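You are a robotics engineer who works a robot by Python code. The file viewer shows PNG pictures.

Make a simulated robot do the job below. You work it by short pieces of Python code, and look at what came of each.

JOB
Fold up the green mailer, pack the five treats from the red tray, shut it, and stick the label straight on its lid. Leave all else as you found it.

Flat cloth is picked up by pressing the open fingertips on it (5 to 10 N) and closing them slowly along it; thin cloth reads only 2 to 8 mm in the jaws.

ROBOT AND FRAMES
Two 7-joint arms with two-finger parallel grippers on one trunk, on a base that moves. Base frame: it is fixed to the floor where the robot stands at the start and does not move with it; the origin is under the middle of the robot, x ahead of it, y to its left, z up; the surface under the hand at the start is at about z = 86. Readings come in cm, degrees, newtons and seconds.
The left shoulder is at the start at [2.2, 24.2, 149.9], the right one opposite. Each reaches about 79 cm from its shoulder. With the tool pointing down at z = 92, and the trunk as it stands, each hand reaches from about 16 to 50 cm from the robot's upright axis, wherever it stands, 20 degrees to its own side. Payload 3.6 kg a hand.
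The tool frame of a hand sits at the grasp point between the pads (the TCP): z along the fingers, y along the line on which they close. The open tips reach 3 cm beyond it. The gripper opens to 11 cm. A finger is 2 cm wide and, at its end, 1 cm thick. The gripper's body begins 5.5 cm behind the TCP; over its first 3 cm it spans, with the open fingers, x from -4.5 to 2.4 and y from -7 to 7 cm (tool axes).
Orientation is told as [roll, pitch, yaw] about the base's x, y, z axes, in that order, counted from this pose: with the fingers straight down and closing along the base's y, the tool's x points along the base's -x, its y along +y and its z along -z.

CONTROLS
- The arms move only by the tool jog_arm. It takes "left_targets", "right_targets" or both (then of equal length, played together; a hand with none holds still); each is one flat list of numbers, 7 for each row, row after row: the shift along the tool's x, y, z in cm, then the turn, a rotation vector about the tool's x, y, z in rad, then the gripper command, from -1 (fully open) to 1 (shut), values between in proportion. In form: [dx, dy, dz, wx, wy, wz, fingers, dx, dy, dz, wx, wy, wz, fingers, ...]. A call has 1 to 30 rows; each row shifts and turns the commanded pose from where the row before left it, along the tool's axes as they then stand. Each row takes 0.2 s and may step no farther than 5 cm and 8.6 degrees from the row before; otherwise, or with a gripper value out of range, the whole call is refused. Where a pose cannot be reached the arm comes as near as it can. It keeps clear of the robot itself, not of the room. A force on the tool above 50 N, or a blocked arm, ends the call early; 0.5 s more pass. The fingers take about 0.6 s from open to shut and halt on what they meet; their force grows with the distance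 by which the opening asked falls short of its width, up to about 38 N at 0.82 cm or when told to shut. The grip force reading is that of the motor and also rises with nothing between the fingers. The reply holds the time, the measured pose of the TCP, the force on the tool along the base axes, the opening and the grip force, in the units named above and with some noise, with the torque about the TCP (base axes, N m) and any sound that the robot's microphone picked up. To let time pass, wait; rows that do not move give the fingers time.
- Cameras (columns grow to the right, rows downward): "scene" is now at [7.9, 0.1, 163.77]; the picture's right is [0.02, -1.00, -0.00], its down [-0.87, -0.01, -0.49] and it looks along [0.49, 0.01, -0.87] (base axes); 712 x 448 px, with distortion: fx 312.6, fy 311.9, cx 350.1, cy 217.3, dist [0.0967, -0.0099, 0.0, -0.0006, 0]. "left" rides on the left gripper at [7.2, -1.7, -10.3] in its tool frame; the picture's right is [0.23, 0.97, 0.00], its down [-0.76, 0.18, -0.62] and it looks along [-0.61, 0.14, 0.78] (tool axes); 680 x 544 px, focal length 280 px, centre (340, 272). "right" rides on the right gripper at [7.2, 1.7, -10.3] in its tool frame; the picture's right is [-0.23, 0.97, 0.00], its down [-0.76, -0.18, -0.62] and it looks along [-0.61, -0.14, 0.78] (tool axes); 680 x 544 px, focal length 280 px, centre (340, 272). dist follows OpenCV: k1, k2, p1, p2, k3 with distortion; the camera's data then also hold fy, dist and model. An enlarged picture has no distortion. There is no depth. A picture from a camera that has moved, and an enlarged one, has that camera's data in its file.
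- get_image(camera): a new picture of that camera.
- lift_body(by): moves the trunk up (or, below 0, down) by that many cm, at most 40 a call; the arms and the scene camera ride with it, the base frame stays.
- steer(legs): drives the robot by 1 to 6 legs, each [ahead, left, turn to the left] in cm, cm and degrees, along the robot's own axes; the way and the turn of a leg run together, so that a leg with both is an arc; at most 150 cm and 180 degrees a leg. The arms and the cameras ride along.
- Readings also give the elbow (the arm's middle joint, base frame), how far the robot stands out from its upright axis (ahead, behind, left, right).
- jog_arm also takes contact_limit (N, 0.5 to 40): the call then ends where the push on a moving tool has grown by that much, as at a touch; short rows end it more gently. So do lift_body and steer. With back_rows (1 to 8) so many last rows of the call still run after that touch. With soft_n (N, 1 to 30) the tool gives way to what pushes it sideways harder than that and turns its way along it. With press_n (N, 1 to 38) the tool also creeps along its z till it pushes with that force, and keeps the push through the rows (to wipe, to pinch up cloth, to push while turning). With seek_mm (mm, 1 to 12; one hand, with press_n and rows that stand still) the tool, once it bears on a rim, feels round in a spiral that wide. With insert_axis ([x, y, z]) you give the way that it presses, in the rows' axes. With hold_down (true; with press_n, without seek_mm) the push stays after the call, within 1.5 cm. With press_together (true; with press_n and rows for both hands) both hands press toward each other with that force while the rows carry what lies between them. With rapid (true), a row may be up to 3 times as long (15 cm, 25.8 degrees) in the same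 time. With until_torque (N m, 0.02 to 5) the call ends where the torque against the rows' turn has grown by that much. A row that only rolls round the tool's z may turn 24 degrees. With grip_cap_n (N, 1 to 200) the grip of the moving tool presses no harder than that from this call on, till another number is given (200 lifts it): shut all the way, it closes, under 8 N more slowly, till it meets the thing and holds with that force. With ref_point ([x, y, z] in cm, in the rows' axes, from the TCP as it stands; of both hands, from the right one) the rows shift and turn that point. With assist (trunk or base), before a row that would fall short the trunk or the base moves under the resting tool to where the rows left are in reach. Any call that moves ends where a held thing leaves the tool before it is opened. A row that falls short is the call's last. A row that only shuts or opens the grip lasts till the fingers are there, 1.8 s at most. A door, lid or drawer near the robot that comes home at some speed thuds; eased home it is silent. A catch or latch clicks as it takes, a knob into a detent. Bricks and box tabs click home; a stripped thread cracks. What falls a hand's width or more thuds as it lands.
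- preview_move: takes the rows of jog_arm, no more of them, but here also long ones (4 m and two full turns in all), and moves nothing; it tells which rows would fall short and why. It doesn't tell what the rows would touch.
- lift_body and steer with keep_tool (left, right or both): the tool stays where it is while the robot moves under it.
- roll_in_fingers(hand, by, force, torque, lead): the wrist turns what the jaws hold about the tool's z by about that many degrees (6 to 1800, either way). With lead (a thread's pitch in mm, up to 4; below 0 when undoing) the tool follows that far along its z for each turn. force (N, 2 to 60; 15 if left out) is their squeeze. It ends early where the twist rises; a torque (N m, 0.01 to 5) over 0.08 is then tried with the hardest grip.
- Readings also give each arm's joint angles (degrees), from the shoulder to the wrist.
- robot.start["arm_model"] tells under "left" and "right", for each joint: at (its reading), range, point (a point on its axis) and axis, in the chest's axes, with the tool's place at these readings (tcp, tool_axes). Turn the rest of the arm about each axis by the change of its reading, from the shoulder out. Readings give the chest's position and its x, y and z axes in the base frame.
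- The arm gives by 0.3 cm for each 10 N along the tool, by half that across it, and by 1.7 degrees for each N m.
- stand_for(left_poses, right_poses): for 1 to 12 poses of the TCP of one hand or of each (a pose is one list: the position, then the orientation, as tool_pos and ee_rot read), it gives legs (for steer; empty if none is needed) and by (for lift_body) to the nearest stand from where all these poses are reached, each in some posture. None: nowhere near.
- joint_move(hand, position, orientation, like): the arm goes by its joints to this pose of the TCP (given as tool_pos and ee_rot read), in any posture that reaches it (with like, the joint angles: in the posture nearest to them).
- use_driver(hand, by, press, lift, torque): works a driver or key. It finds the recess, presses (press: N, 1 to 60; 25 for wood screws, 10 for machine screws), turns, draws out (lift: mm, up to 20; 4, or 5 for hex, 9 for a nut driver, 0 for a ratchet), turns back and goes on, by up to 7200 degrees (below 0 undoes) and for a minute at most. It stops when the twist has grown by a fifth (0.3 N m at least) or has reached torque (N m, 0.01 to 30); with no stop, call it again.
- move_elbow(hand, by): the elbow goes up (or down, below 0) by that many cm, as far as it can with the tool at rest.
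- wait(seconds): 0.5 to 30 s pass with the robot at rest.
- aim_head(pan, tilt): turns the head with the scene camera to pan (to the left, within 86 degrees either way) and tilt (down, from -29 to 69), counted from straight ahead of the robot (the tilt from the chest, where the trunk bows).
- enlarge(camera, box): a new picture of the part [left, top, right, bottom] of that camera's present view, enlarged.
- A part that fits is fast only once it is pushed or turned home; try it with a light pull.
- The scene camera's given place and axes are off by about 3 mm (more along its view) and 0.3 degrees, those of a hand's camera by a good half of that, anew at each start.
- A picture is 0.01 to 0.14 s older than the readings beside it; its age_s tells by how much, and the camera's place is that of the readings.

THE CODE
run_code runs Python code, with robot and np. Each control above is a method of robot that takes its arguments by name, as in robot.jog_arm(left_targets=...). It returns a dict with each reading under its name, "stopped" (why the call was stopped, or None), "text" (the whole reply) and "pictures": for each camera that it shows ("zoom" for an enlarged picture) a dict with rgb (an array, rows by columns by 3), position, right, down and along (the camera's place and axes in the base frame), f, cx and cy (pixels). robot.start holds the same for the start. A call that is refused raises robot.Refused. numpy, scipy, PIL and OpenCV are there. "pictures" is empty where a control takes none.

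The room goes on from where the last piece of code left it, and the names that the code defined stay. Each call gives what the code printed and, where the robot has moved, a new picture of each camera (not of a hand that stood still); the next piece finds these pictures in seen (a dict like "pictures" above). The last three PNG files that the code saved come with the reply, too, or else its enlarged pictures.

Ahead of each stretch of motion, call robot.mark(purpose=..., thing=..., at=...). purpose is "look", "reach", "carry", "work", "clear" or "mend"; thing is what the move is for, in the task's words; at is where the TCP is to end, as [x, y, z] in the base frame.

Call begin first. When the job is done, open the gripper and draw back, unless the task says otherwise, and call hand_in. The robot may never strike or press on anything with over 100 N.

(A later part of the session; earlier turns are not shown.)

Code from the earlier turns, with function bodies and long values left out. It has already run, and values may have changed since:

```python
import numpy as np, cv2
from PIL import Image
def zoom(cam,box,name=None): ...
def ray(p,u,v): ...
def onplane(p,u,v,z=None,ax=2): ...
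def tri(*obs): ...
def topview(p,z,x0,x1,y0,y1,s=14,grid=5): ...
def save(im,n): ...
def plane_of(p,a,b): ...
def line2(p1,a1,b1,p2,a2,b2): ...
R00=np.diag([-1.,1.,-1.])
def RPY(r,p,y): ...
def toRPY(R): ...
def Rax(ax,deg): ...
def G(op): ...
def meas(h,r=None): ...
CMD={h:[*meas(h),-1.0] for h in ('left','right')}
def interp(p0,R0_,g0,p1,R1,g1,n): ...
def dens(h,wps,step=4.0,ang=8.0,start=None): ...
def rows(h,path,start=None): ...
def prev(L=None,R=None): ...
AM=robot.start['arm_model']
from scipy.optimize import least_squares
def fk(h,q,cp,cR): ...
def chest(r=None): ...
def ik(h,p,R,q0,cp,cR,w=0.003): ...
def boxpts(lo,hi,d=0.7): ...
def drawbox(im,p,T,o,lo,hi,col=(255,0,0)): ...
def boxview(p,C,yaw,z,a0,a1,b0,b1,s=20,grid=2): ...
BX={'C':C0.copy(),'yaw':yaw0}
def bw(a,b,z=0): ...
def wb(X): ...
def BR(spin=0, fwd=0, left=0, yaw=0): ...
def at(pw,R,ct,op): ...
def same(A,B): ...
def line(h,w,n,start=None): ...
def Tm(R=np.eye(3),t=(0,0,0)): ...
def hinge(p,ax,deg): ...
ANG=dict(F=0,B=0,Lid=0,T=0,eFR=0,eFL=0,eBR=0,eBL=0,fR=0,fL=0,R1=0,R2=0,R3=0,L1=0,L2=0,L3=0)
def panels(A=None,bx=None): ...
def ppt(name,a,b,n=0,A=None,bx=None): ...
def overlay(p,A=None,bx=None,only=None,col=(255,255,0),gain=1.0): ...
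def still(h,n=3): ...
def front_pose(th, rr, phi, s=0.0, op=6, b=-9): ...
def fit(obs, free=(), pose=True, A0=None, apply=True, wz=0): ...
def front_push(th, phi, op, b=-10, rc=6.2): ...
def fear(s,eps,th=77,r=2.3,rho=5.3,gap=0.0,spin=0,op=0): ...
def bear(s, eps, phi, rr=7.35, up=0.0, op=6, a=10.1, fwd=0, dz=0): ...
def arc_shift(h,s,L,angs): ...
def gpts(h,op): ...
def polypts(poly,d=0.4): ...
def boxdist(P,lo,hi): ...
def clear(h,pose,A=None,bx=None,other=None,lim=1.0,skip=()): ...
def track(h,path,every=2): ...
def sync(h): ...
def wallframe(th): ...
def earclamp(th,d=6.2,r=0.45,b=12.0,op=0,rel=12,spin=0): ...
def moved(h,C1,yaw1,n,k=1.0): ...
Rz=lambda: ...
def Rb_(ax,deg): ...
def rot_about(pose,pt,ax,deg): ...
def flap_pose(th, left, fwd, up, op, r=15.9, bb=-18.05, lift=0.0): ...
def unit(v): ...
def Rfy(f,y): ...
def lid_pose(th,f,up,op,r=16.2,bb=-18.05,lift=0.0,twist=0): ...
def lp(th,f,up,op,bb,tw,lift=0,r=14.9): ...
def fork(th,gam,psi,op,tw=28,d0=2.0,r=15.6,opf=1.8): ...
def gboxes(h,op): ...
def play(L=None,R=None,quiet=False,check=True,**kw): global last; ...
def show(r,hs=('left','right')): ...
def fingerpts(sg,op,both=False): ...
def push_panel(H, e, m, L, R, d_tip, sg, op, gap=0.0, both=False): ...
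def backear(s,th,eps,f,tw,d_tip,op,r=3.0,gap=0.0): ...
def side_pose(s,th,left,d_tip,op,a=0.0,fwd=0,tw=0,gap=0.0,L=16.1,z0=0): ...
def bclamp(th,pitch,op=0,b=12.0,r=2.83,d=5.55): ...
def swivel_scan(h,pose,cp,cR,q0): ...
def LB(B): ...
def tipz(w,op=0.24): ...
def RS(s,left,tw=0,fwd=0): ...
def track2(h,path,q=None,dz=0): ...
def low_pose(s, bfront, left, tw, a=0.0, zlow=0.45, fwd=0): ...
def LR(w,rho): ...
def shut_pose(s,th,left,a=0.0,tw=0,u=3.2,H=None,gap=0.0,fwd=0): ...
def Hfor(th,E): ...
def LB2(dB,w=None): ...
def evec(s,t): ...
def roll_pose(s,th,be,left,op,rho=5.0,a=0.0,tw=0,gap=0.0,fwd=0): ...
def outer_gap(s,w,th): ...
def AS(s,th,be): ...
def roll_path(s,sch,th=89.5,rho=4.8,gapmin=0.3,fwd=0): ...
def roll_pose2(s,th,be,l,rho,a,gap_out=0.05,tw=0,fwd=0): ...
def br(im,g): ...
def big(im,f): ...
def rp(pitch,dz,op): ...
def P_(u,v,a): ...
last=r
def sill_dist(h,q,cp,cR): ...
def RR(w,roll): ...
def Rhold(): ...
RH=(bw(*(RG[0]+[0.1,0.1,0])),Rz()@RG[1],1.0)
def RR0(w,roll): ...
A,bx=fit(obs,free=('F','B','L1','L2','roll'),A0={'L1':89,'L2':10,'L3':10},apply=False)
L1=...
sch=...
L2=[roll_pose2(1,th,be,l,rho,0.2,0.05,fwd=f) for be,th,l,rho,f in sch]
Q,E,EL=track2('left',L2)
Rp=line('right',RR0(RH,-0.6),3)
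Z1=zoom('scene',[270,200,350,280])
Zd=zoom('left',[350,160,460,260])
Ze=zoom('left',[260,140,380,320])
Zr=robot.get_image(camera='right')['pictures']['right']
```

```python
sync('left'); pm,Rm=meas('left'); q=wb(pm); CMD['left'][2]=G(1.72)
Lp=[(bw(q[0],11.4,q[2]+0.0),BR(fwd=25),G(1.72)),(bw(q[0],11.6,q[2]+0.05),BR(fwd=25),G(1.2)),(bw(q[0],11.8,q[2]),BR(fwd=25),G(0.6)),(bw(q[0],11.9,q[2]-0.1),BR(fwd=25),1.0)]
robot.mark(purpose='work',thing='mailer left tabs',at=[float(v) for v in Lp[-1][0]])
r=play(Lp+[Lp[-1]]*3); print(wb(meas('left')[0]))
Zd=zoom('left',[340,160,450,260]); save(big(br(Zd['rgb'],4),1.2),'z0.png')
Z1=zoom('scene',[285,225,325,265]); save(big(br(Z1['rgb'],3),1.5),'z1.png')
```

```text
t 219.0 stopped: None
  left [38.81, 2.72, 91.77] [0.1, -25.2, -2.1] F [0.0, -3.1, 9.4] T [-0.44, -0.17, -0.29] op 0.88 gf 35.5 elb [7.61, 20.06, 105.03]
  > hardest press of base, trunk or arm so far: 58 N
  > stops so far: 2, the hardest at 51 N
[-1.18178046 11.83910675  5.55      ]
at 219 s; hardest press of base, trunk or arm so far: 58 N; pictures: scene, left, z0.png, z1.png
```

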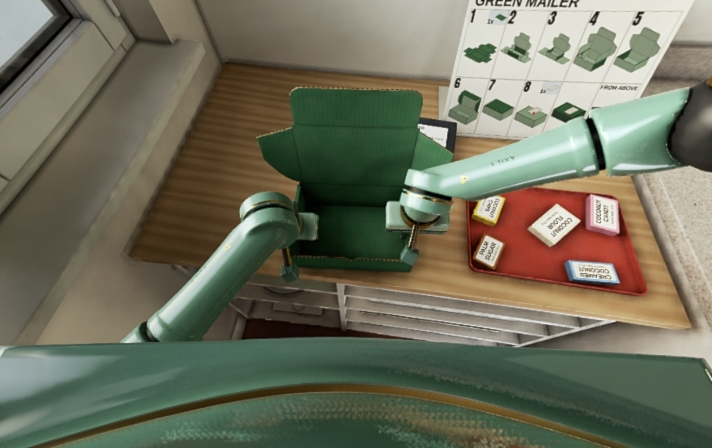

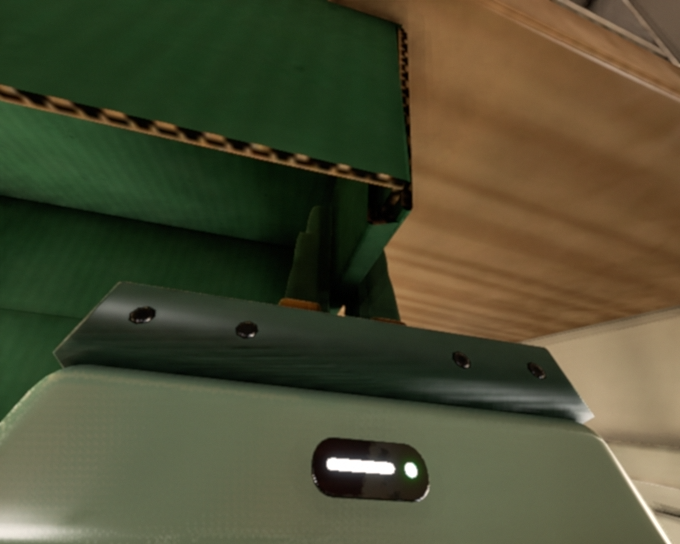

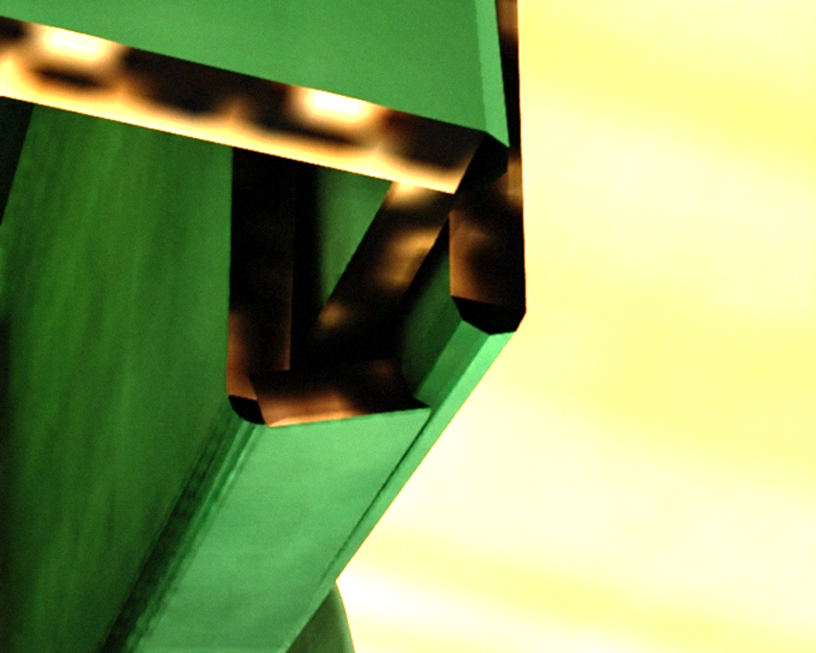

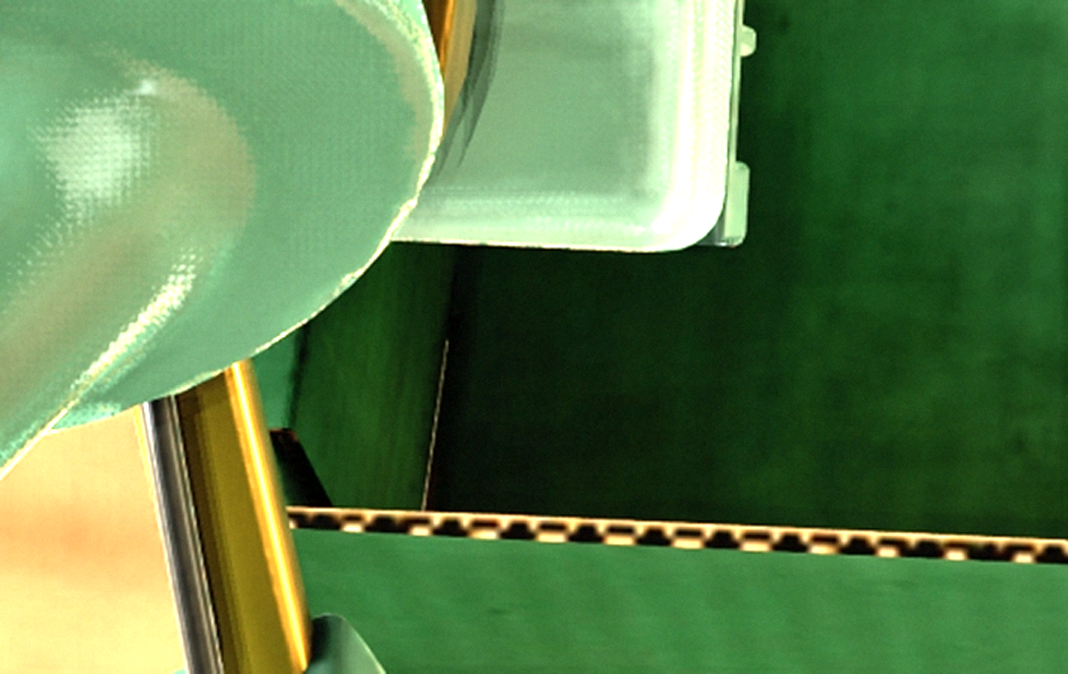

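```python
sync('left'); pm,Rm=meas('left'); q=wb(pm); CMD['left'][2]=1.0
Lp=[(bw(q[0],11.85,q[2]-dz),BR(fwd=26),1.0) for dz in (0.1,0.2,0.7,1.2,1.6)]
r=play(Lp,grip_cap_n=8)
p,R,g=CMD['left']; ax=(R.T@np.array([0,0,-1.])).tolist()
r=play(L=still('left',12),press_n=38,insert_axis=ax,hold_down=True); print(wb(meas('left')[0])); print([l for l in r['text'].split('\n') if not l.startswith(('left','right'))])
def zoom(cam,box,name=None):
    r=robot.enlarge(camera=cam,box=box); p=r['pictures']['zoom']
    for l in r['text'].split('\n'):
        if any(k in l.lower() for k in ('sound','click','thud','heard')): print('  >>',l)
    if name: Image.fromarray(p['rgb']).save(name)
    return p
Zd=zoom('left',[340,200,450,310]); save(big(br(Zd['rgb'],4),1.2),'z0.png')
```

```text
t 220.6 stopped: None
  left [38.68, 2.69, 90.31] [0.5, -25.7, -2.1] F [0.6, -1.3, 9.7] T [-0.39, 0.06, -0.17] op 0.99 gf 7.7 elb [7.27, 20.39, 105.2]
  > heard: click, click
  > hardest press of base, trunk or arm so far: 58 N
  > stops so far: 2, the hardest at 51 N
t 223.2 stopped: None
  left [38.56, 2.79, 89.82] [0.1, -24.1, -2.3] F [0.0, -0.3, 37.8] T [-0.1, 1.65, -0.05] op 0.98 gf 7.2 elb [7.97, 20.19, 105.13]
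  > hardest press of base, trunk or arm so far: 58 N
  > stops so far: 2, the hardest at 51 N
[-1.43408574 11.90027901  3.6       ]
['clock: 223.2', 'trunk travel left (down, up): [-47.1, 29.2]', 'robot x, y, heading: [-0.56, -8.86, 0.2]', 'stands out: [42.7, 27.4, 35.9, 41.4]', 'chest position: [0.64, -9.05, 135.78]', 'chest axes: [[0.9993, -0.001, -0.0364], [0.001, 1.0, 0.0006], [0.0364, -0.0006, 0.9993]]', 'head pan, tilt: [1.0, 60.7]', 'hardest press of base, trunk or arm so far: 58 N', 'stops so far: 2, the hardest at 51 N']
at 223 s; hardest press of base, trunk or arm so far: 58 N; pictures: scene, left, z0.png
```

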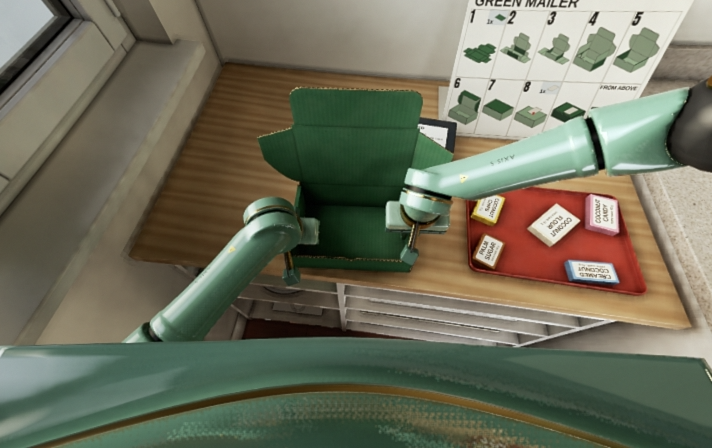

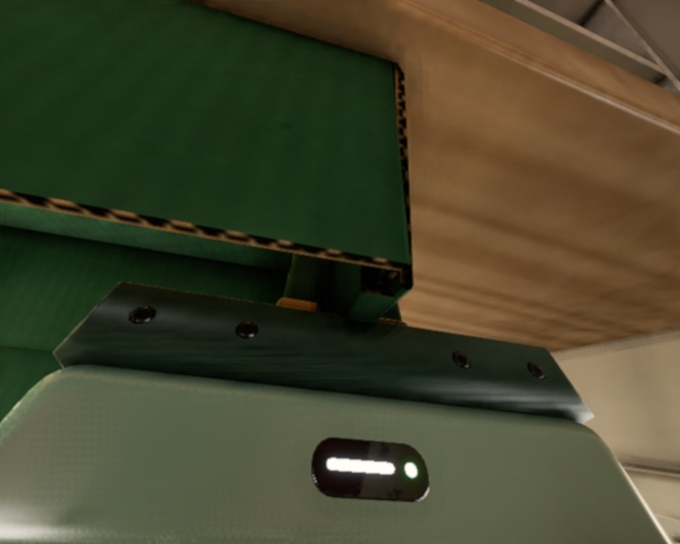

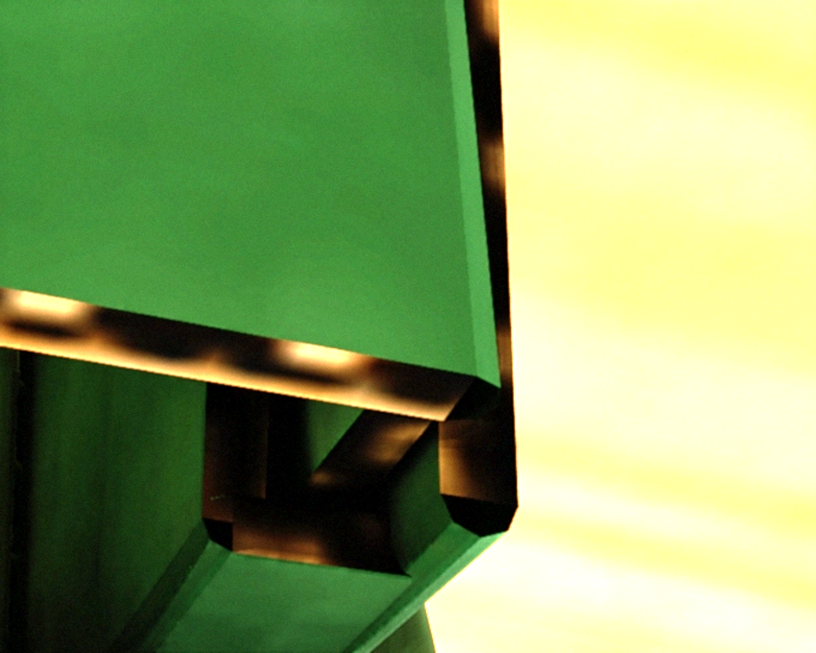

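```python
Zr=zoom('right',[232,30,332,135]); save(big(br(Zr['rgb'],3),1.6),'z1.png')
def Pa(Z,u,v,a):
    o,d=ray(Z,u,v); o=wb(o); d=Rz().T@d; return (o+d*(a-o[0])/d[0])[1:].round(3)
print('cam',wb(Zd['position']),wb(Zr['position']))
s=[Pa(Zd,u/1.2,v/1.2,-7.52) for u,v in ((233,551),(410,574))]; f=[Pa(Zd,u/1.2,v/1.2,-8.2) for u,v in ((0,346),(446,420))]
print('left spine top',s,np.degrees(np.arctan2(s[0][1]-s[1][1],s[1][0]-s[0][0])),'front wall',f)
```

```text
cam [-12.3505778   10.18563591   9.98      ] [ -9.35376402 -10.16162698  13.99      ]
left spine top [array([11.504,  7.755]), array([12.117,  7.729])] 2.4287078692822996 front wall [array([10.589,  7.549]), array([11.961,  7.519])]
at 223 s; hardest press of base, trunk or arm so far: 58 N; pictures: z1.png
```

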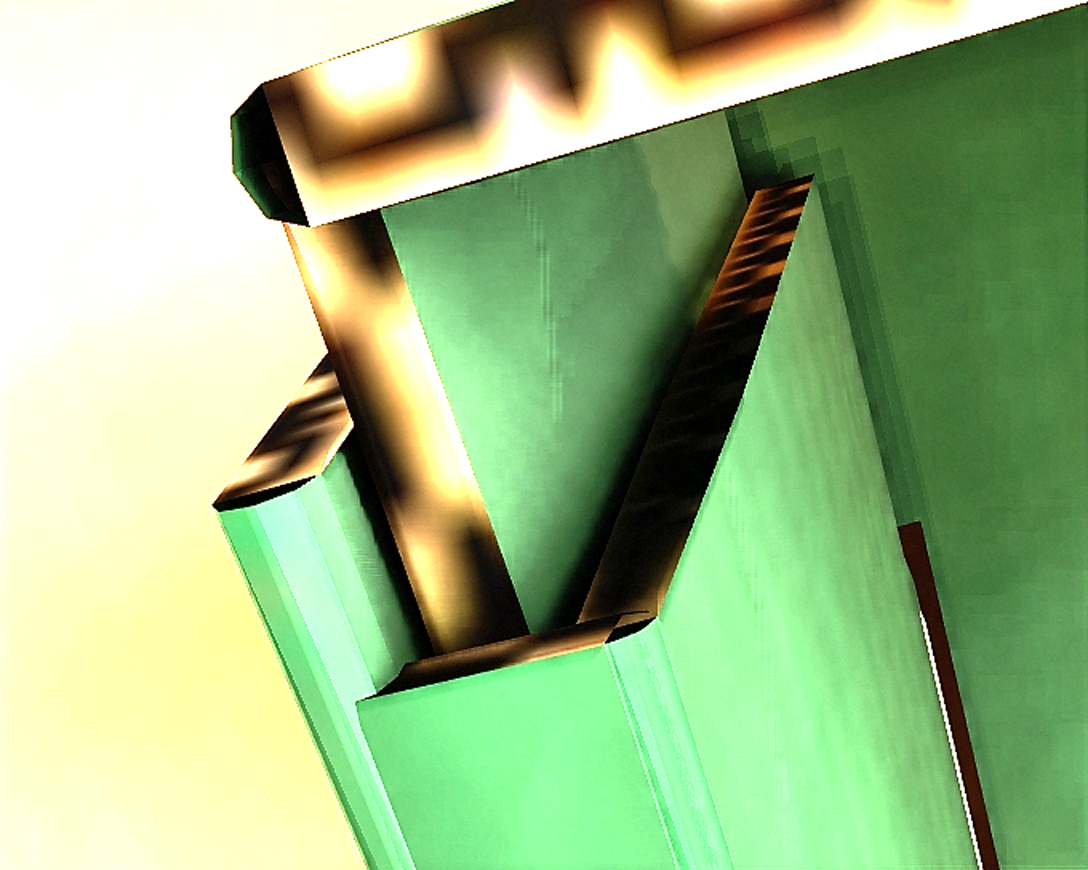

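```python
s=[Pa(Zr,u/1.6,v/1.6,-7.52) for u,v in ((357,701),(606,644))]; e=[Pa(Zr,u/1.6,v/1.6,-7.93) for u,v in ((214,505),(321,475))]; f=[Pa(Zr,u/1.6,v/1.6,-8.2) for u,v in ((310,226),(1088,3))]
ang=lambda s: np.degrees(np.arctan2(s[1][1]-s[0][1],s[1][0]-s[0][0]))
print('right spine',s,ang(s),'R1 end',e,ang(e),'front wall',f,ang(f))
```

```text
right spine [array([-12.473,   6.588]), array([-11.696,   6.695])] 7.840836541687419 R1 end [array([-12.904,   5.805]), array([-12.55 ,   5.821])] 2.5878785074053217 front wall [array([-13.047,   3.037]), array([-10.051,   3.464])] 8.111359868886298
at 223 s; hardest press of base, trunk or arm so far: 58 N; pictures: none, as the robot has not moved
```

```python
ZT=zoom('scene',[460,180,655,300]); save(big(ZT['rgb'],2),'z0.png')
ZT1=zoom('scene',[462,185,532,275]); save(big(ZT1['rgb'],2),'z1.png')
ZR=zoom('right',[0,140,220,400]); save(big(ZR['rgb'],2),'z2.png')
```

```text
at 223 s; hardest press of base, trunk or arm so far: 58 N; pictures: z0.png, z1.png, z2.png
```

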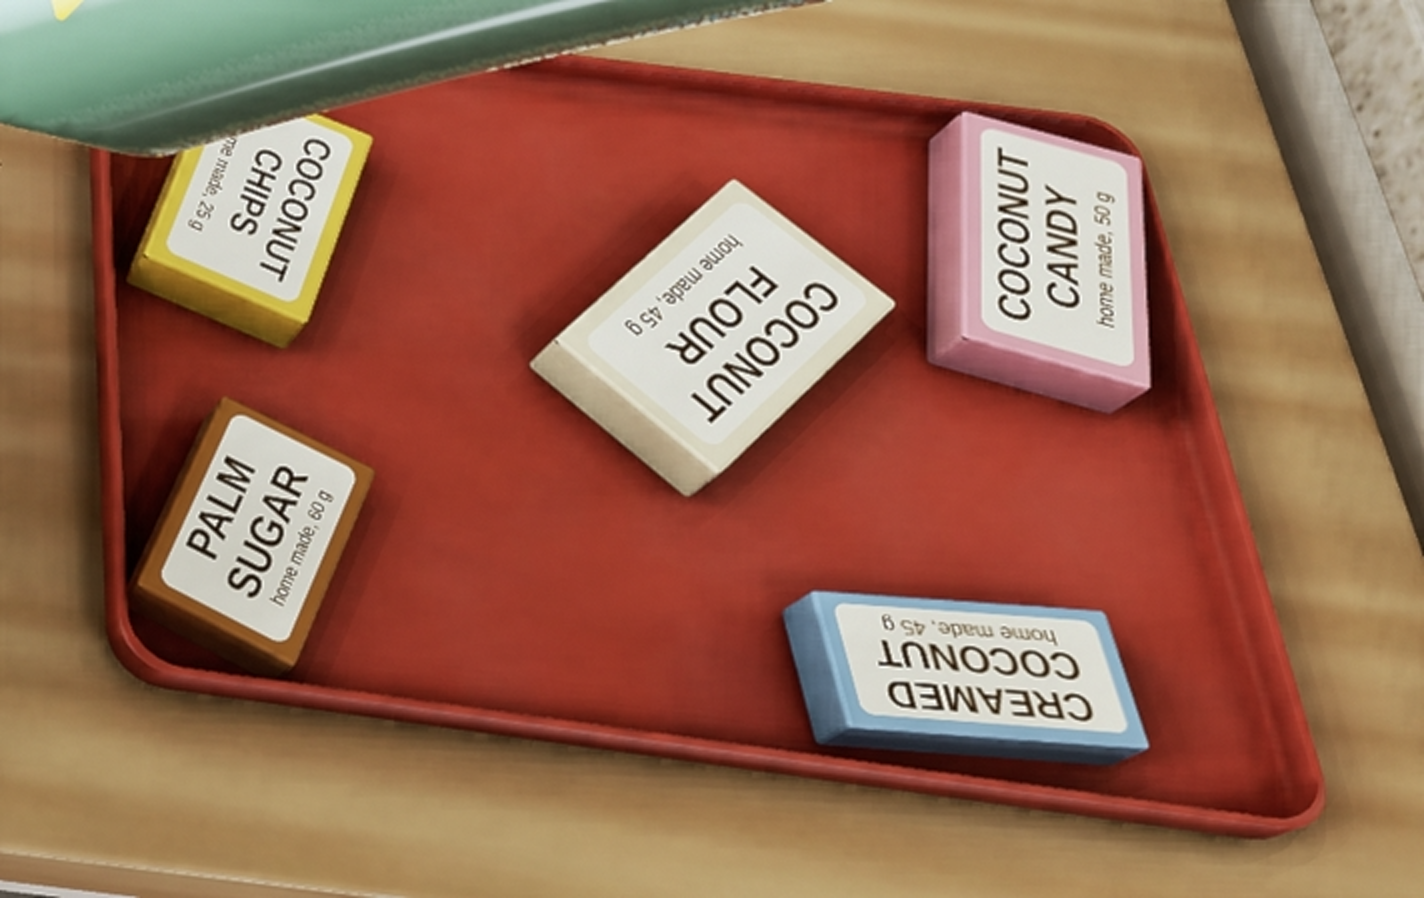

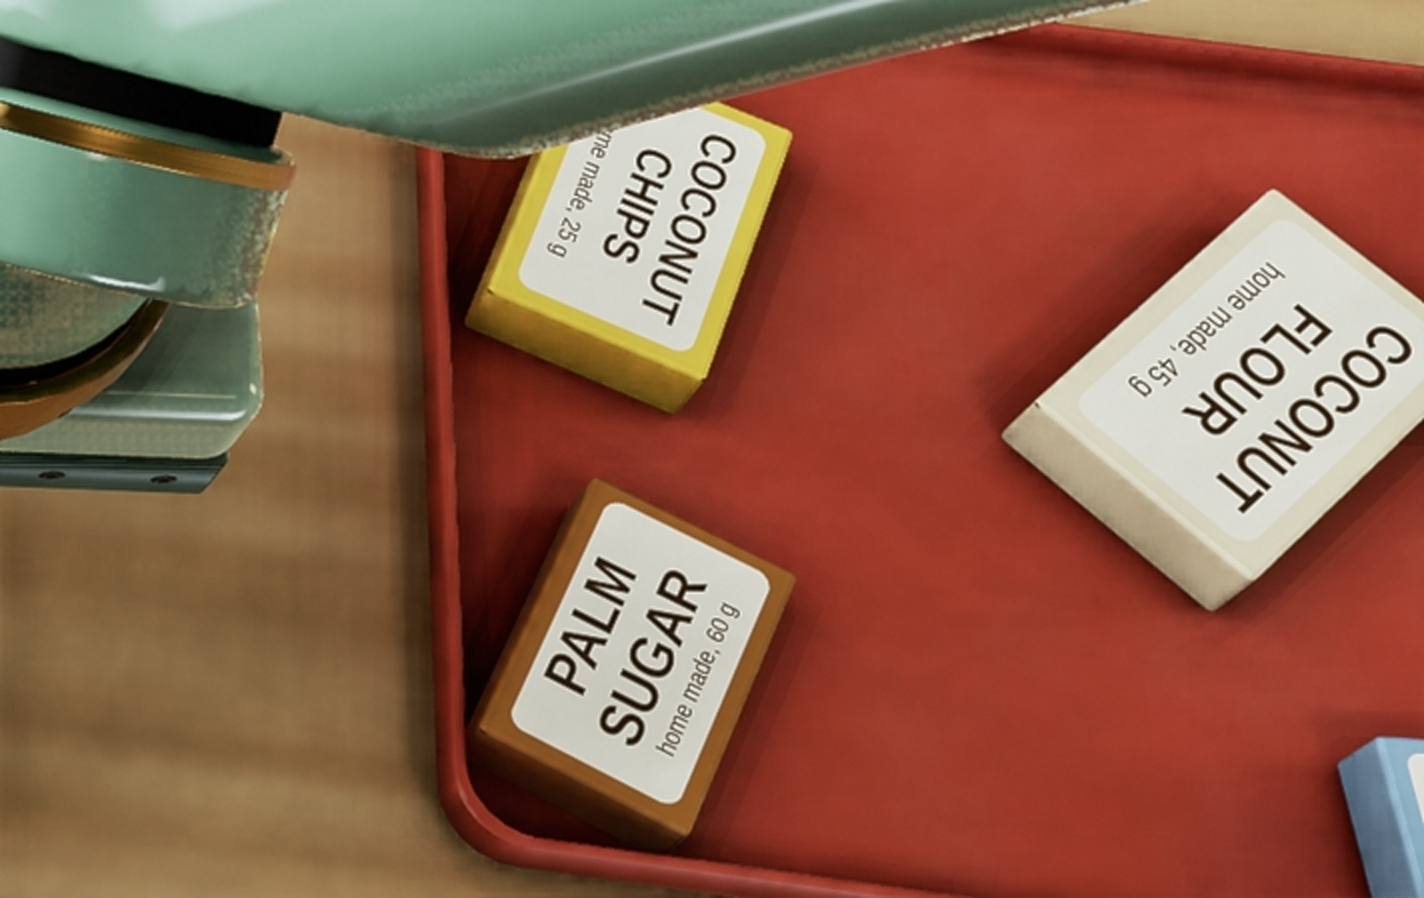

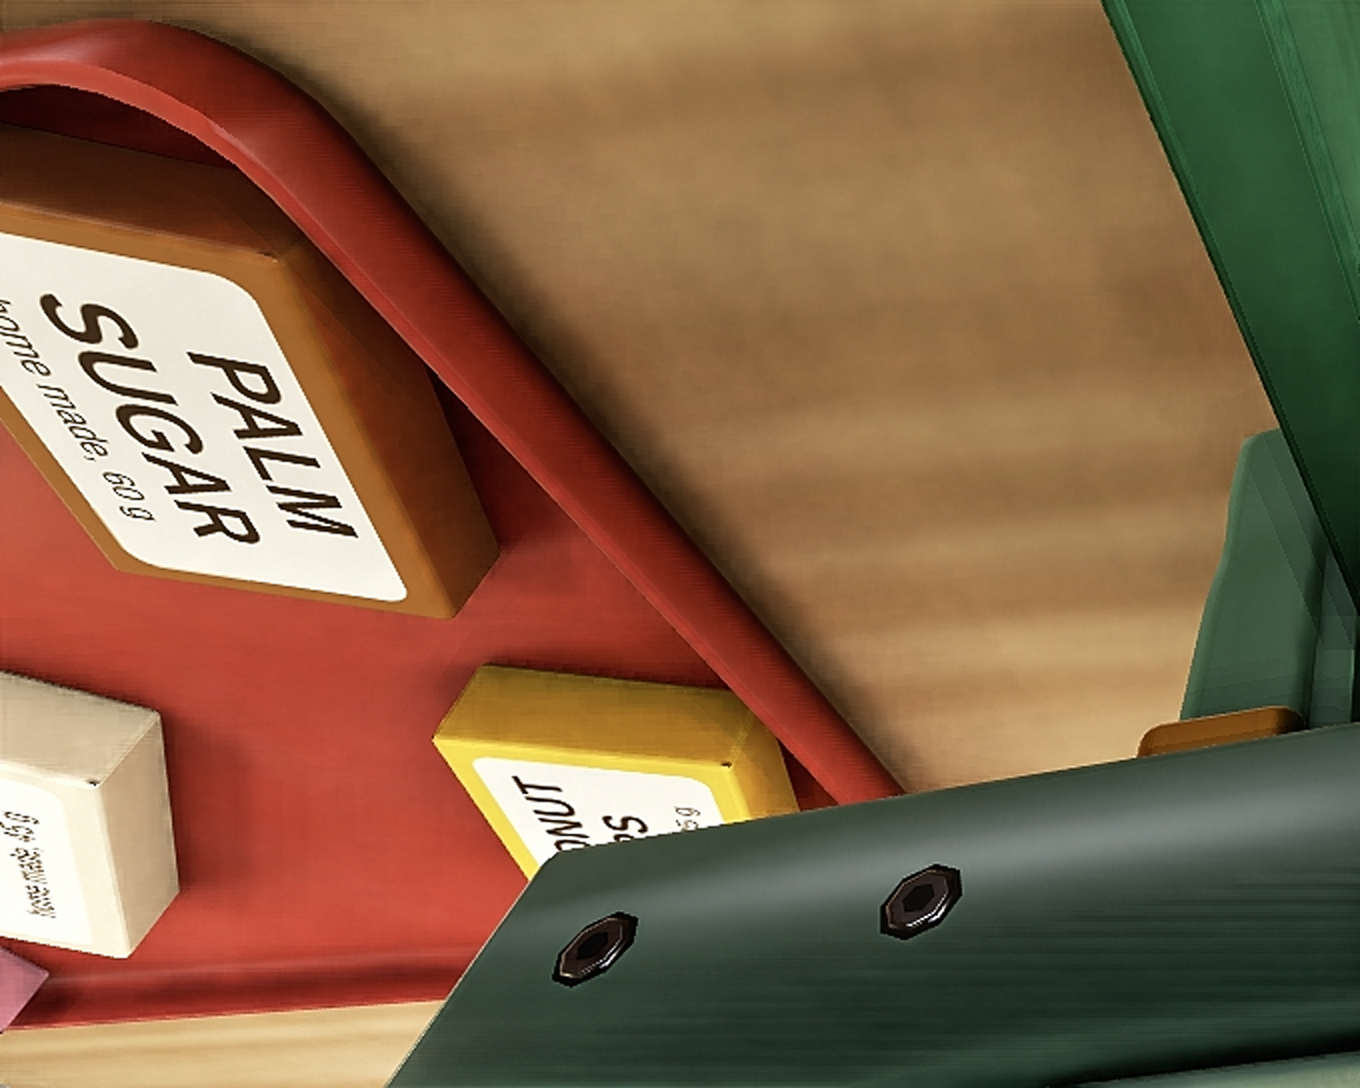

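```python
def fit_treat(obs,x0,z0=None):
    # obs: (pic,u,v,sx,sy,top); x0=(cx,cy,yaw,L,W,H)
    def f(x):
        e=[]
        for p,u,v,sx,sy,tp in obs:
            X=np.array([x[0],x[1],x[6]])+Rax([0,0,1],x[2])@np.array([sx*x[3]/2,sy*x[4]/2,tp*x[5]]); o,d=ray(p,u/2,v/2); w=X-o; e+=list(w-d*(w@d))
        return np.r_[e,(x[6]-(z0 or 86.3))*(5 if z0 else 0.02)]
    s=least_squares(f,np.r_[x0,86.3]); print(s.x.round(2),np.linalg.norm(f(s.x)[:-1].reshape(-1,3),axis=1).max().round(2)); return s.x
o={'sugar':([(ZT,225,398,1,1,1),(ZT,374,470,1,-1,1),(ZT,292,667,-1,-1,1),(ZT,140,582,-1,1,1),(ZT1,598,478,1,1,1),(ZT1,797,577,1,-1,1),(ZT1,688,836,-1,-1,1),(ZT1,480,727,-1,1,1),(ZR,272,255,-1,1,1),(ZR,452,617,1,1,1),(ZR,115,569,1,-1,1),(ZR,499,553,1,1,0)],(36,-38,-25,7,5,2)),
'chips':([(ZT1,487,290,-1,1,1),(ZT1,705,380,-1,-1,1),(ZT1,793,131,1,-1,1),(ZT1,466,325,-1,1,0),(ZT1,675,413,-1,-1,0),(ZR,728,766,-1,1,1),(ZR,433,742,-1,-1,1),(ZR,485,666,-1,-1,0)],(47,-40,-25,7,5,2)),
'flour':([(ZT,555,341,-1,1,1),(ZT,717,477,-1,-1,1),(ZT,897,303,1,-1,1),(ZT,735,180,1,1,1),(ZT,529,363,-1,1,0),(ZT,688,497,-1,-1,0),(ZR,95,783,-1,1,1),(ZR,160,712,-1,1,0),(ZR,128,958,1,1,1),(ZR,178,890,1,1,0)],(43,-52,-50,8,6,2)),
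'candy':([(ZT,966,112,1,1,1),(ZT,1142,156,1,-1,1),(ZT,1151,388,-1,-1,1),(ZT,961,339,-1,1,1),(ZT,929,141,1,1,0),(ZT,927,361,-1,1,0),(ZT,1108,413,-1,-1,0)],(46,-63,-15,8,5,2)),
'blue':([(ZT,812,591,-1,1,1),(ZT,1106,611,1,1,1),(ZT,1149,747,1,-1,1),(ZT,849,729,-1,-1,1),(ZT,783,608,-1,1,0),(ZT,817,742,-1,-1,0),(ZT,1110,765,1,-1,0)],(32,-57,-92,8,4,2))}
for k in ('sugar','chips','flour'): fit_treat(*o[k])
print()
TR={k:fit_treat(*v,z0=86.3) for k,v in o.items()}
for nm,u,v in (('left rim',100,200),('left rim',115,600),('front rim',200,682),('front rim',1230,825),('right rim',1310,760),('right rim',1150,180),('back rim',1080,118),('back rim',580,60)): print(nm,onplane(ZT,u/2,v/2,87.9).round(1))
print(tri((ZT1,487/2,850/2),(ZR,150/2,75/2)))
```

```text
[ 35.73 -37.74 -31.12   6.84   4.44   1.51  86.45] 0.17
[ 46.67 -39.9  -27.09   7.45   4.91   1.63  86.49] 0.09
[ 42.44 -52.78 -50.79   8.92   5.43   1.62  86.47] 0.17

[ 35.75 -37.77 -31.23   6.86   4.43   1.61  86.3 ] 0.18
[ 46.74 -39.97 -26.8    7.41   4.94   1.72  86.3 ] 0.1
[ 42.51 -52.89 -50.87   8.93   5.41   1.69  86.31] 0.19
[ 45.35 -63.44 -19.     8.41   5.09   1.7   86.3 ] 0.11
[ 31.99 -56.73 -93.55   7.91   3.95   1.44  86.3 ] 0.07
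left rim [ 46.6 -35.1  87.9]
left rim [ 33.5 -33.4  87.9]
front rim [ 31.2 -35.3  87.9]
front rim [ 27.6 -61.8  87.9]
right rim [ 29.5 -64.6  87.9]
right rim [ 47.8 -67.3  87.9]
back rim [ 50.  -66.   87.9]
back rim [ 52.  -51.1  87.9]
(array([ 31.78, -34.16,  87.01]), [0.12, 0.12])
at 223 s; hardest press of base, trunk or arm so far: 58 N; pictures: none, as the robot has not moved
```

```python
TR={'sugar':(35.75,-37.75,-31.2,6.85,4.43,1.52),'chips':(46.7,-39.93,-27,7.4,4.92,1.65),'flour':(42.47,-52.83,-50.8,8.9,5.42,1.62),'candy':(45.3,-63.35,-19,8.4,5.1,1.65),'blue':(31.95,-56.65,-93.5,7.9,3.95,1.42)}
ZF=86.45
def Ryaw(y,fwd=0,left=0): return Rax([0,0,1],y)@Rax([0,1,0],-fwd)@Rax([1,0,0],left)@R00
OFF={'sugar':1.6,'chips':1.4,'flour':0,'candy':-2.3,'blue':0}
def grasp(k,op=None,dz=0):
    x,y,yaw,L,W,H=TR[k]; d=Rax([0,0,1],yaw)@np.array([OFF[k],0,0])
    return (np.array([x,y,ZF+3.35+dz])+d,Ryaw(yaw+(90 if k=='blue' else 0)),G(op) if op is not None else 1.0)
PL={'flour':(2.7,3.7,0),'candy':(2.9,-3.7,0),'chips':(1.6,3.7,1.62),'sugar':(1.6,-3.7,1.65),'blue':(-4.2,0,0)}
def place(k,dz=0):
    a,b,z=PL[k]; return (bw(a+OFF[k],b,z+3.35+0.1+dz),BR(),1.0)
cp,cR=chest(); q0=np.array(last['right_joint angles'])
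for dy,dz in ((0,0),(0,-8),(-8,0),(-8,-6),(-14,-6)):
    out=[]
    for k in TR:
        for w in (grasp(k),place(k)):
            q,e,ea=ik('right',w[0],w[1],q0,cp+[0.1*dy,dy,dz],cR); out.append((round(e,1),int(q[3]),int(q[6])))
    print(dy,dz,out)
tl=lambda w:[float(v) for v in np.r_[w[0],toRPY(w[1])]]
print(robot.stand_for(right_poses=[tl(f(k)) for k in TR for f in (grasp,place)])['text'])
print({k:v for k,v in robot.start.items() if 'stands' in k})
```

```text
0 0 [(np.float64(0.0), 97, -105), (np.float64(0.0), 73, -125), (np.float64(0.0), 66, -137), (np.float64(0.0), 59, -128), (np.float64(0.0), 72, -125), (np.float64(0.0), 56, -128), (np.float64(0.7), 58, -171), (np.float64(0.0), 77, -119), (np.float64(0.0), 91, -163), (np.float64(0.0), 82, -109)]
0 -8 [(np.float64(0.0), 108, -108), (np.float64(0.0), 85, -124), (np.float64(0.0), 80, -135), (np.float64(0.0), 72, -125), (np.float64(0.0), 84, -124), (np.float64(0.0), 71, -124), (np.float64(0.4), 69, -171), (np.float64(0.0), 89, -118), (np.float64(0.0), 102, -169), (np.float64(0.0), 94, -107)]
-8 0 [(np.float64(0.0), 96, -96), (np.float64(0.0), 55, -131), (np.float64(0.0), 66, -128), (np.float64(0.2), 28, -145), (np.float64(0.0), 78, -110), (np.float64(0.4), 27, -145), (np.float64(0.0), 64, -164), (np.float64(0.0), 60, -124), (np.float64(0.0), 99, -142), (np.float64(0.0), 64, -115)]
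-8 -6 [(np.float64(0.0), 105, -97), (np.float64(0.0), 66, -127), (np.float64(0.0), 76, -126), (np.float64(0.0), 45, -135), (np.float64(0.0), 88, -109), (np.float64(0.0), 42, -135), (np.float64(0.0), 75, -161), (np.float64(0.0), 71, -121), (np.float64(0.0), 108, -148), (np.float64(0.0), 75, -112)]
-14 -6 [(np.float64(0.0), 101, -92), (np.float64(0.0), 48, -135), (np.float64(0.0), 73, -122), (np.float64(1.9), 38, -139), (np.float64(0.0), 89, -101), (np.float64(2.1), 37, -138), (np.float64(0.0), 81, -150), (np.float64(0.0), 54, -128), (np.float64(0.0), 112, -134), (np.float64(0.0), 57, -120)]
legs: []
by: -20.0
{'stands out': [44.3, 27.4, 30.0, 45.3]}
at 223 s; hardest press of base, trunk or arm so far: 58 N; pictures: scene
```

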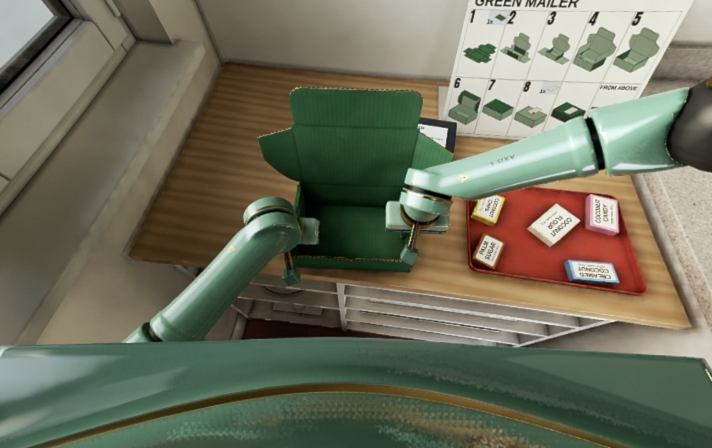

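```python
sync('right'); CMD['right'][2]=1.0
def grasp(k,op=None,dz=0,fwd=0):
    x,y,yaw,L,W,H=TR[k]; d=Rax([0,0,1],yaw)@np.array([OFF[k],0,0]); R=Ryaw(yaw+(90 if k=='blue' else 0),fwd)
    return at(np.array([x,y,ZF+0.35+abs(np.sin(np.radians(fwd)))+dz])+d,R,[0,0,3],op or 0)
for fwd in (-15,-8,0,8,15):
    w=grasp('candy',7,0,fwd); up_=grasp('candy',7,8,fwd)
    pth=dens('right',[(CMD['right'][0]+[0,0,10],None,None),grasp('flour',7,10),up_,w],step=5)
    Q,E,EL=track2('right',pth); print(fwd,Q[-1].round(0),E.max().round(2),EL[-1].round(0)); prev(None,pth)
```

```text
-15 [  76.   51. -124.   54.  -90.   63. -172.] 3.91 [ 23. -56. 128.]
right hand would fall short: row 13, 14, 15, 16 (row 13: joint 7 at its end (1 is at the shoulder); short by 1.6 cm and 6.0 degrees; the last pose is in reach with the trunk moved by -15.0 cm; with assist the robot looks for a place from which the rows are in reach)
-8 [  76.   53. -123.   56.  -90.   58. -172.] 2.56 [ 22. -57. 128.]
right hand would fall short: row 13, 14, 15, 16 (row 13: joint 7 at its end (1 is at the shoulder); short by 0.6 cm and 2.0 degrees; another posture of the arm reaches the last pose; with assist the robot looks for a place from which the rows are in reach)
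0 [  74.   56. -121.   58.  -90.   52. -172.] 1.11 [ 21. -58. 128.]
right hand would fall short: row 13, 14, 15 (row 13: joint 7 at its end (1 is at the shoulder); short by 0.9 cm and 3.0 degrees; another posture of the arm reaches the last pose; with assist the robot looks for a place from which the rows are in reach)
8 [  73.   59. -119.   62.  -92.   44. -169.] 0.0 [ 19. -59. 128.]
every row is in reach
15 [  74.   63. -122.   70. -102.   34. -154.] 0.0 [ 18. -60. 129.]
every row is in reach
at 223 s; hardest press of base, trunk or arm so far: 58 N; pictures: scene
```

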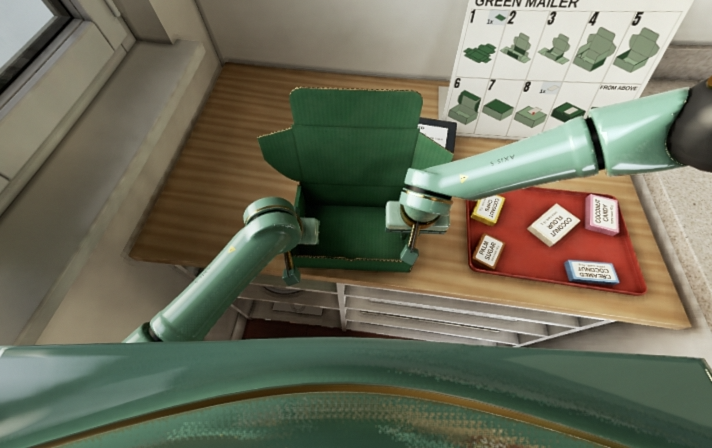

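```python
ANG.update(F=87.5,B=87.5,L1=89,L2=87,L3=94,R1=89,R2=86,R3=95,Lid=-2)
def lidframe(gam):
    B=np.radians(ANG['B']); g=np.radians(gam)
    return np.array([7.95+7.75*np.cos(B),0,-0.1+7.75*np.sin(B)]),np.array([-np.sin(g),0,np.cos(g)]),np.array([-np.cos(g),0,-np.sin(g)])
def flap_grip(s,gam,phi,p=55,op=0,r=10.0,n=5.0,back=0,cam=1):
    H,rh,nh=lidframe(gam); f=np.radians(phi); e=s*np.array([0,1,0])*np.cos(f)+nh*np.sin(f)
    pr=np.radians(p); axs=e*np.sin(pr)+rh*np.cos(pr); x=cam*(rh*np.sin(pr)-e*np.cos(pr)); z=-axs
    R=Rz()@np.c_[x,np.cross(z,x),z]
    return at(bw(*(H+np.array([0,s*11.15,0])+r*rh+n*e+back*axs)),R,[0,0,3],op)
def AL(gam,**k): return {'Lid':gam+90-ANG['B'],**k}
cp,cR=chest()
def scan(h,s,phi0,p,cam,seeds=12,dz=0):
    seq=[(-4,f) for f in np.linspace(phi0,95,5)]+[(g,92) for g in (10,25,40,50)]
    pth=[flap_grip(s,g,f,p,cam=cam) for g,f in seq]; lo,hi=np.array(AM[h]['range']).T; rng=np.random.default_rng(0); res=[]
    for i in range(seeds):
        q0=np.array(last[h+'_joint angles']); q0[4:]=rng.uniform(-150,150,3)
        Q,E,EL=track2(h,pth,q0,dz)
        if E.max()<0.3 and np.abs(np.diff(Q,axis=0)).max()<50:
            mg=np.minimum(Q-lo,hi-Q).min()
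            if not any(np.abs(Q[0]-r_[1][0]).max()<35 for r_ in res): res.append((mg,Q,EL))
    for mg,Q,EL in sorted(res,key=lambda t:-t[0]): print('  ',h,p,cam,'margin',round(mg),Q[0].round(0),Q[4].round(0),Q[-1].round(0),'elb',EL[0].round(0),EL[4].round(0),EL[-1].round(0))
for p in (35,55):
    for cam in (1,-1):
        scan('left',1,0,p,cam,8); scan('right',-1,25,p,cam,8)
print(last['left_joint angles'],last['right_joint angles'])
```

```text
left 35 1 margin 0 [  39.    7.   -2.   78.  164.  151. -137.] [  8. -23. -14. 119. 111. 119. -37.] [-32. -23.  -5. 104. 152. -16.  14.] elb [ 23.  19. 113.] [  8.   2. 108.] [-11.   3. 110.]
   right 35 1 margin 0 [  23.   12.   -4.  105.   93. -132. -172.] [  11.  -11.  -22.  120.   24. -129. -115.] [ -2.  24. -62. 103. -60. -78. -58.] elb [ 16. -39. 108.] [ 10. -26. 106.] [  2. -44. 106.]
   left 35 -1 margin 17 [  51.   34.  -46.   78.  118. -103.  -30.] [  27.   15.  -43.  119.   56. -134.   98.] [ 18.  31. -87. 104. -40. -96. 135.] elb [ 24.  31. 119.] [ 18.  21. 109.] [ 11.  29. 109.]
   left 35 -1 margin 10 [  39.    8.   -3.   78.  109. -149.  -13.] [  11.  -13.  -20.  119.   23. -126.   57.] [ -6.  24. -55. 104. -66. -66. 118.] elb [ 23.  19. 113.] [ 10.   7. 106.] [  0.  25. 106.]
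   right 35 -1 margin 9 [ 65.  54. -79. 105. 100. -60.   0.] [  60.   31.  -81.  120.   72. -119.  128.] [  39.   25. -114.  103.   -5. -130.  163.] elb [ 21. -57. 127.] [ 27. -47. 121.] [ 19. -44. 112.]
   left 55 1 margin 14 [  83.   42. -113.   70.  -38.   65. -118.] [  78.   28. -113.  124.   49. -111.  -32.] [  41.   18. -124.   83.   -5. -145.    6.] elb [ 27.  34. 131.] [ 30.  28. 128.] [ 20.  22. 111.]
   right 55 1 margin 12 [  94.   55. -128.  105.  -21.   12.  -89.] [  74.   28. -110.  124.   53. -119.  -27.] [  39.   16. -123.   83.    1. -152.    9.] elb [ 22. -58. 134.] [ 30. -45. 126.] [ 20. -40. 110.]
   right 55 1 margin 5 [ 103.   50. -142.  105.   28.   14. -133.] [  56.   31.  -90.  124.   45. -123.  -43.] [  34.   19. -114.   83.  -17. -139.   -4.] elb [ 24. -56. 137.] [ 25. -47. 119.] [ 17. -41. 109.]
   right 55 1 margin 0 [  88.   57. -120.  105.  146.  -15.  116.] [  88.   22. -124.  124.  164.  112.   90.] [  40.   16. -125.   83.   54.  155.   61.] elb [ 21. -58. 133.] [ 32. -43. 132.] [ 20. -39. 111.]
   left 55 -1 margin 16 [  43.   33.  -36.   70.  131. -100.  -46.] [ -1.  -6. -27. 124.  -2. -91.  49.] [ -4.  17. -54.  83. -95. -77. 150.] elb [ 22.  31. 117.] [  3.  11. 105.] [  1.  22. 105.]
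   left 55 -1 margin 0 [  37.    7.    9.   70.  116. -145.  -24.] [ -9. -23. -17. 124. -10. -78.  25.] [-23. -21.   1.  83. -34.  54. -15.] elb [ 23.  19. 112.] [  0.   2. 107.] [ -7.   4. 108.]
   right 55 -1 margin 14 [ 46.  59. -65. 105. 108. -40. -28.] [   8.    9.  -40.  124.    7. -106.   76.] [  5.  20. -70.  83. -73. -95. 150.] elb [ 16. -58. 123.] [  8. -36. 105.] [  5. -41. 106.]
   right 55 -1 margin 0 [ 105.   47. -147.  105.   41.   16.   35.] [  52.   31.  -86.  124.   43. -123.  134.] [  31.   20. -110.   83.  -23. -134.  172.] elb [ 25. -55. 138.] [ 24. -47. 118.] [ 16. -41. 109.]
   right 55 -1 margin 0 [  93.   55. -128.  105.  164.  -13.  -81.] [  88.   22. -124.  124.  164.  112.  -90.] [  40.   16. -125.   83.   54.  155. -119.] elb [ 22. -58. 134.] [ 32. -43. 132.] [ 20. -39. 111.]
   right 55 -1 margin 0 [  90.   57. -123.  105.  -35.   14.  103.] [  79.   26. -115.  124.   55. -117.  156.] [  31.   20. -110.   83.  -23. -134.  172.] elb [ 22. -58. 133.] [ 31. -45. 128.] [ 16. -41. 109.]
[6.7, 12.6, -35.7, 103.4, 28.0, -95.8, 64.6] [79.6, 22.7, -124.6, 97.8, -138.1, 64.4, -104.0]
at 223 s; hardest press of base, trunk or arm so far: 58 N; pictures: none, as the robot has not moved
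```

```python
sync('left'); sync('right'); CMD['left'][2]=1.0; CMD['right'][2]=1.0
pl,Rl=meas('left'); pr_,Rr=meas('right')
park=flap_grip(1,-4,0,40,3.0,9.2,5.3,7.5,cam=-1)
Lp=dens('left',[(pl+[0,0,0.2],Rl,G(1.9)),(pl+[0,0,0.6],Rl,G(2.2)),(pl+[0.2,0,8.5],BR(fwd=16),G(2.4),4),(pl+[3,5,16],BR(fwd=4,left=-16,yaw=0)@Rax([0,0,1],35),G(3)),park],ang=8.4)
tipR=bw(0.0,-11.95,8.6)
Rp=dens('right',[(pr_,Rr,G(1.9)),(pr_+[0,0,0.3],Rr,G(2.2)),at(bw(0,-11.95,9.3),BR(fwd=3),[0,0,3],2.2),at(bw(0,-11.95,9.2),BR(),[0,0,3],0.6),at(tipR,BR(),[0,0,3],0),at(bw(0,-11.95,8.2),BR(),[0,0,3],0)])
print(len(Lp),len(Rp),park[0].round(1))
for w in Lp[3:]:
    c=clear('left',w,lim=1.5)
    if c: print(wb(w[0]).round(1),c)
Q,E,EL=track2('left',Lp); print(Q[-1].round(0),Q[:,5].min().round(0),EL[-1].round(0),E.max().round(2),min(sill_dist('left',q,cp,cR)[0] for q in Q).round(1))
prev(Lp,Rp);
```

```text
16 7 [ 49.9  13.7 111.1]
[-1.2 11.9 12.1] [('f+', 'L1', 1.4), ('f+', 'L2', 1.4)]
[ 6.  20.5 22.6] [('f+', 'fL', 1.2)]
[  43.   14.    1.   76.  131. -164.    1.] -164.0 [ 25.  23. 115.] 0.0 10.3
every row is in reach
at 223 s; hardest press of base, trunk or arm so far: 58 N; pictures: scene
```

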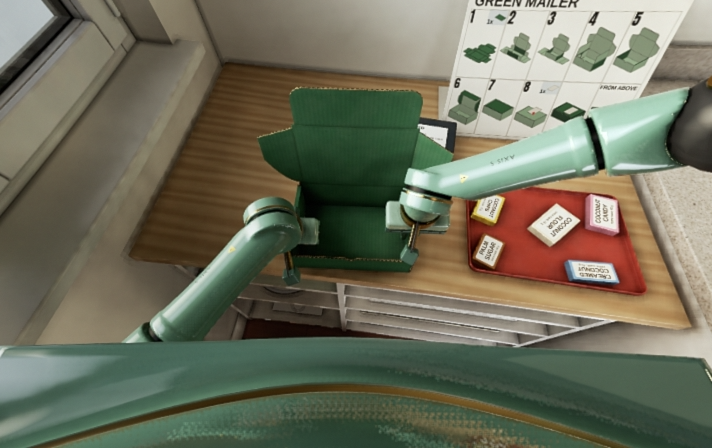

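```python
park=(bw(0.5,22.5,15.5),BR(fwd=6,left=-24)@Rax([0,0,1],30),G(3))
Lp=dens('left',[(pl+[0,0,0.2],Rl,G(1.9)),(pl+[0,0,0.6],Rl,G(2.2)),(pl+[0.2,0,9.0],BR(fwd=16),G(2.4),4),(bw(-0.5,15.5,14.5),BR(fwd=11,left=-10)@Rax([0,0,1],10),G(3)),park],ang=8.4)
Q,E,EL=track2('left',Lp); print(len(Lp),Q[-1].round(0),Q[:,5].min().round(0),EL[-1].round(0),E.max().round(2),min(sill_dist('left',q,cp,cR)[0] for q in Q).round(1))
print([clear('left',w,lim=1.2) for w in Lp[4:]])
robot.mark(purpose='clear',thing='mailer walls',at=[float(v) for v in park[0]])
r=play(Lp,Rp,grip_cap_n=200)
robot.mark(purpose='work',thing='mailer right tabs',at=[float(v) for v in Rp[-1][0]])
r=play(R=still('right',5),press_n=36); print(wb(meas('right')[0]))
```

```text
10 [  16.   12.    1.  106.   98. -146.   39.] -146.0 [ 13.  22. 107.] 0.0 10.0
[[], [], [], [], [], []]
t 225.7 stopped: None
  left [40.32, 13.37, 101.47] [-16.8, -17.8, -30.7] F [-0.1, -0.8, 0.3] T [0.01, 0.0, -0.03] op 2.96 gf 0.0 elb [11.9, 23.91, 107.08]
  right [39.23, -21.07, 97.43] [-0.3, 0.6, -2.2] F [0.0, -0.1, 0.1] T [0.0, -0.01, 0.0] op 0.0 gf 27.9 elb [32.02, -44.3, 131.81]
  > hardest press of base, trunk or arm so far: 58 N
  > stops so far: 2, the hardest at 51 N
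t 226.8 stopped: None
  right [39.36, -21.04, 97.12] [-0.2, 0.4, -2.1] F [-2.3, -3.0, 35.7] T [-0.11, -0.05, -0.02] op 0.0 gf 27.7 elb [32.0, -44.31, 131.78]
  > hardest press of base, trunk or arm so far: 58 N
  > stops so far: 2, the hardest at 51 N
[  0.20275998 -11.88689476  10.9       ]
at 227 s; hardest press of base, trunk or arm so far: 58 N; pictures: scene, right, left
```

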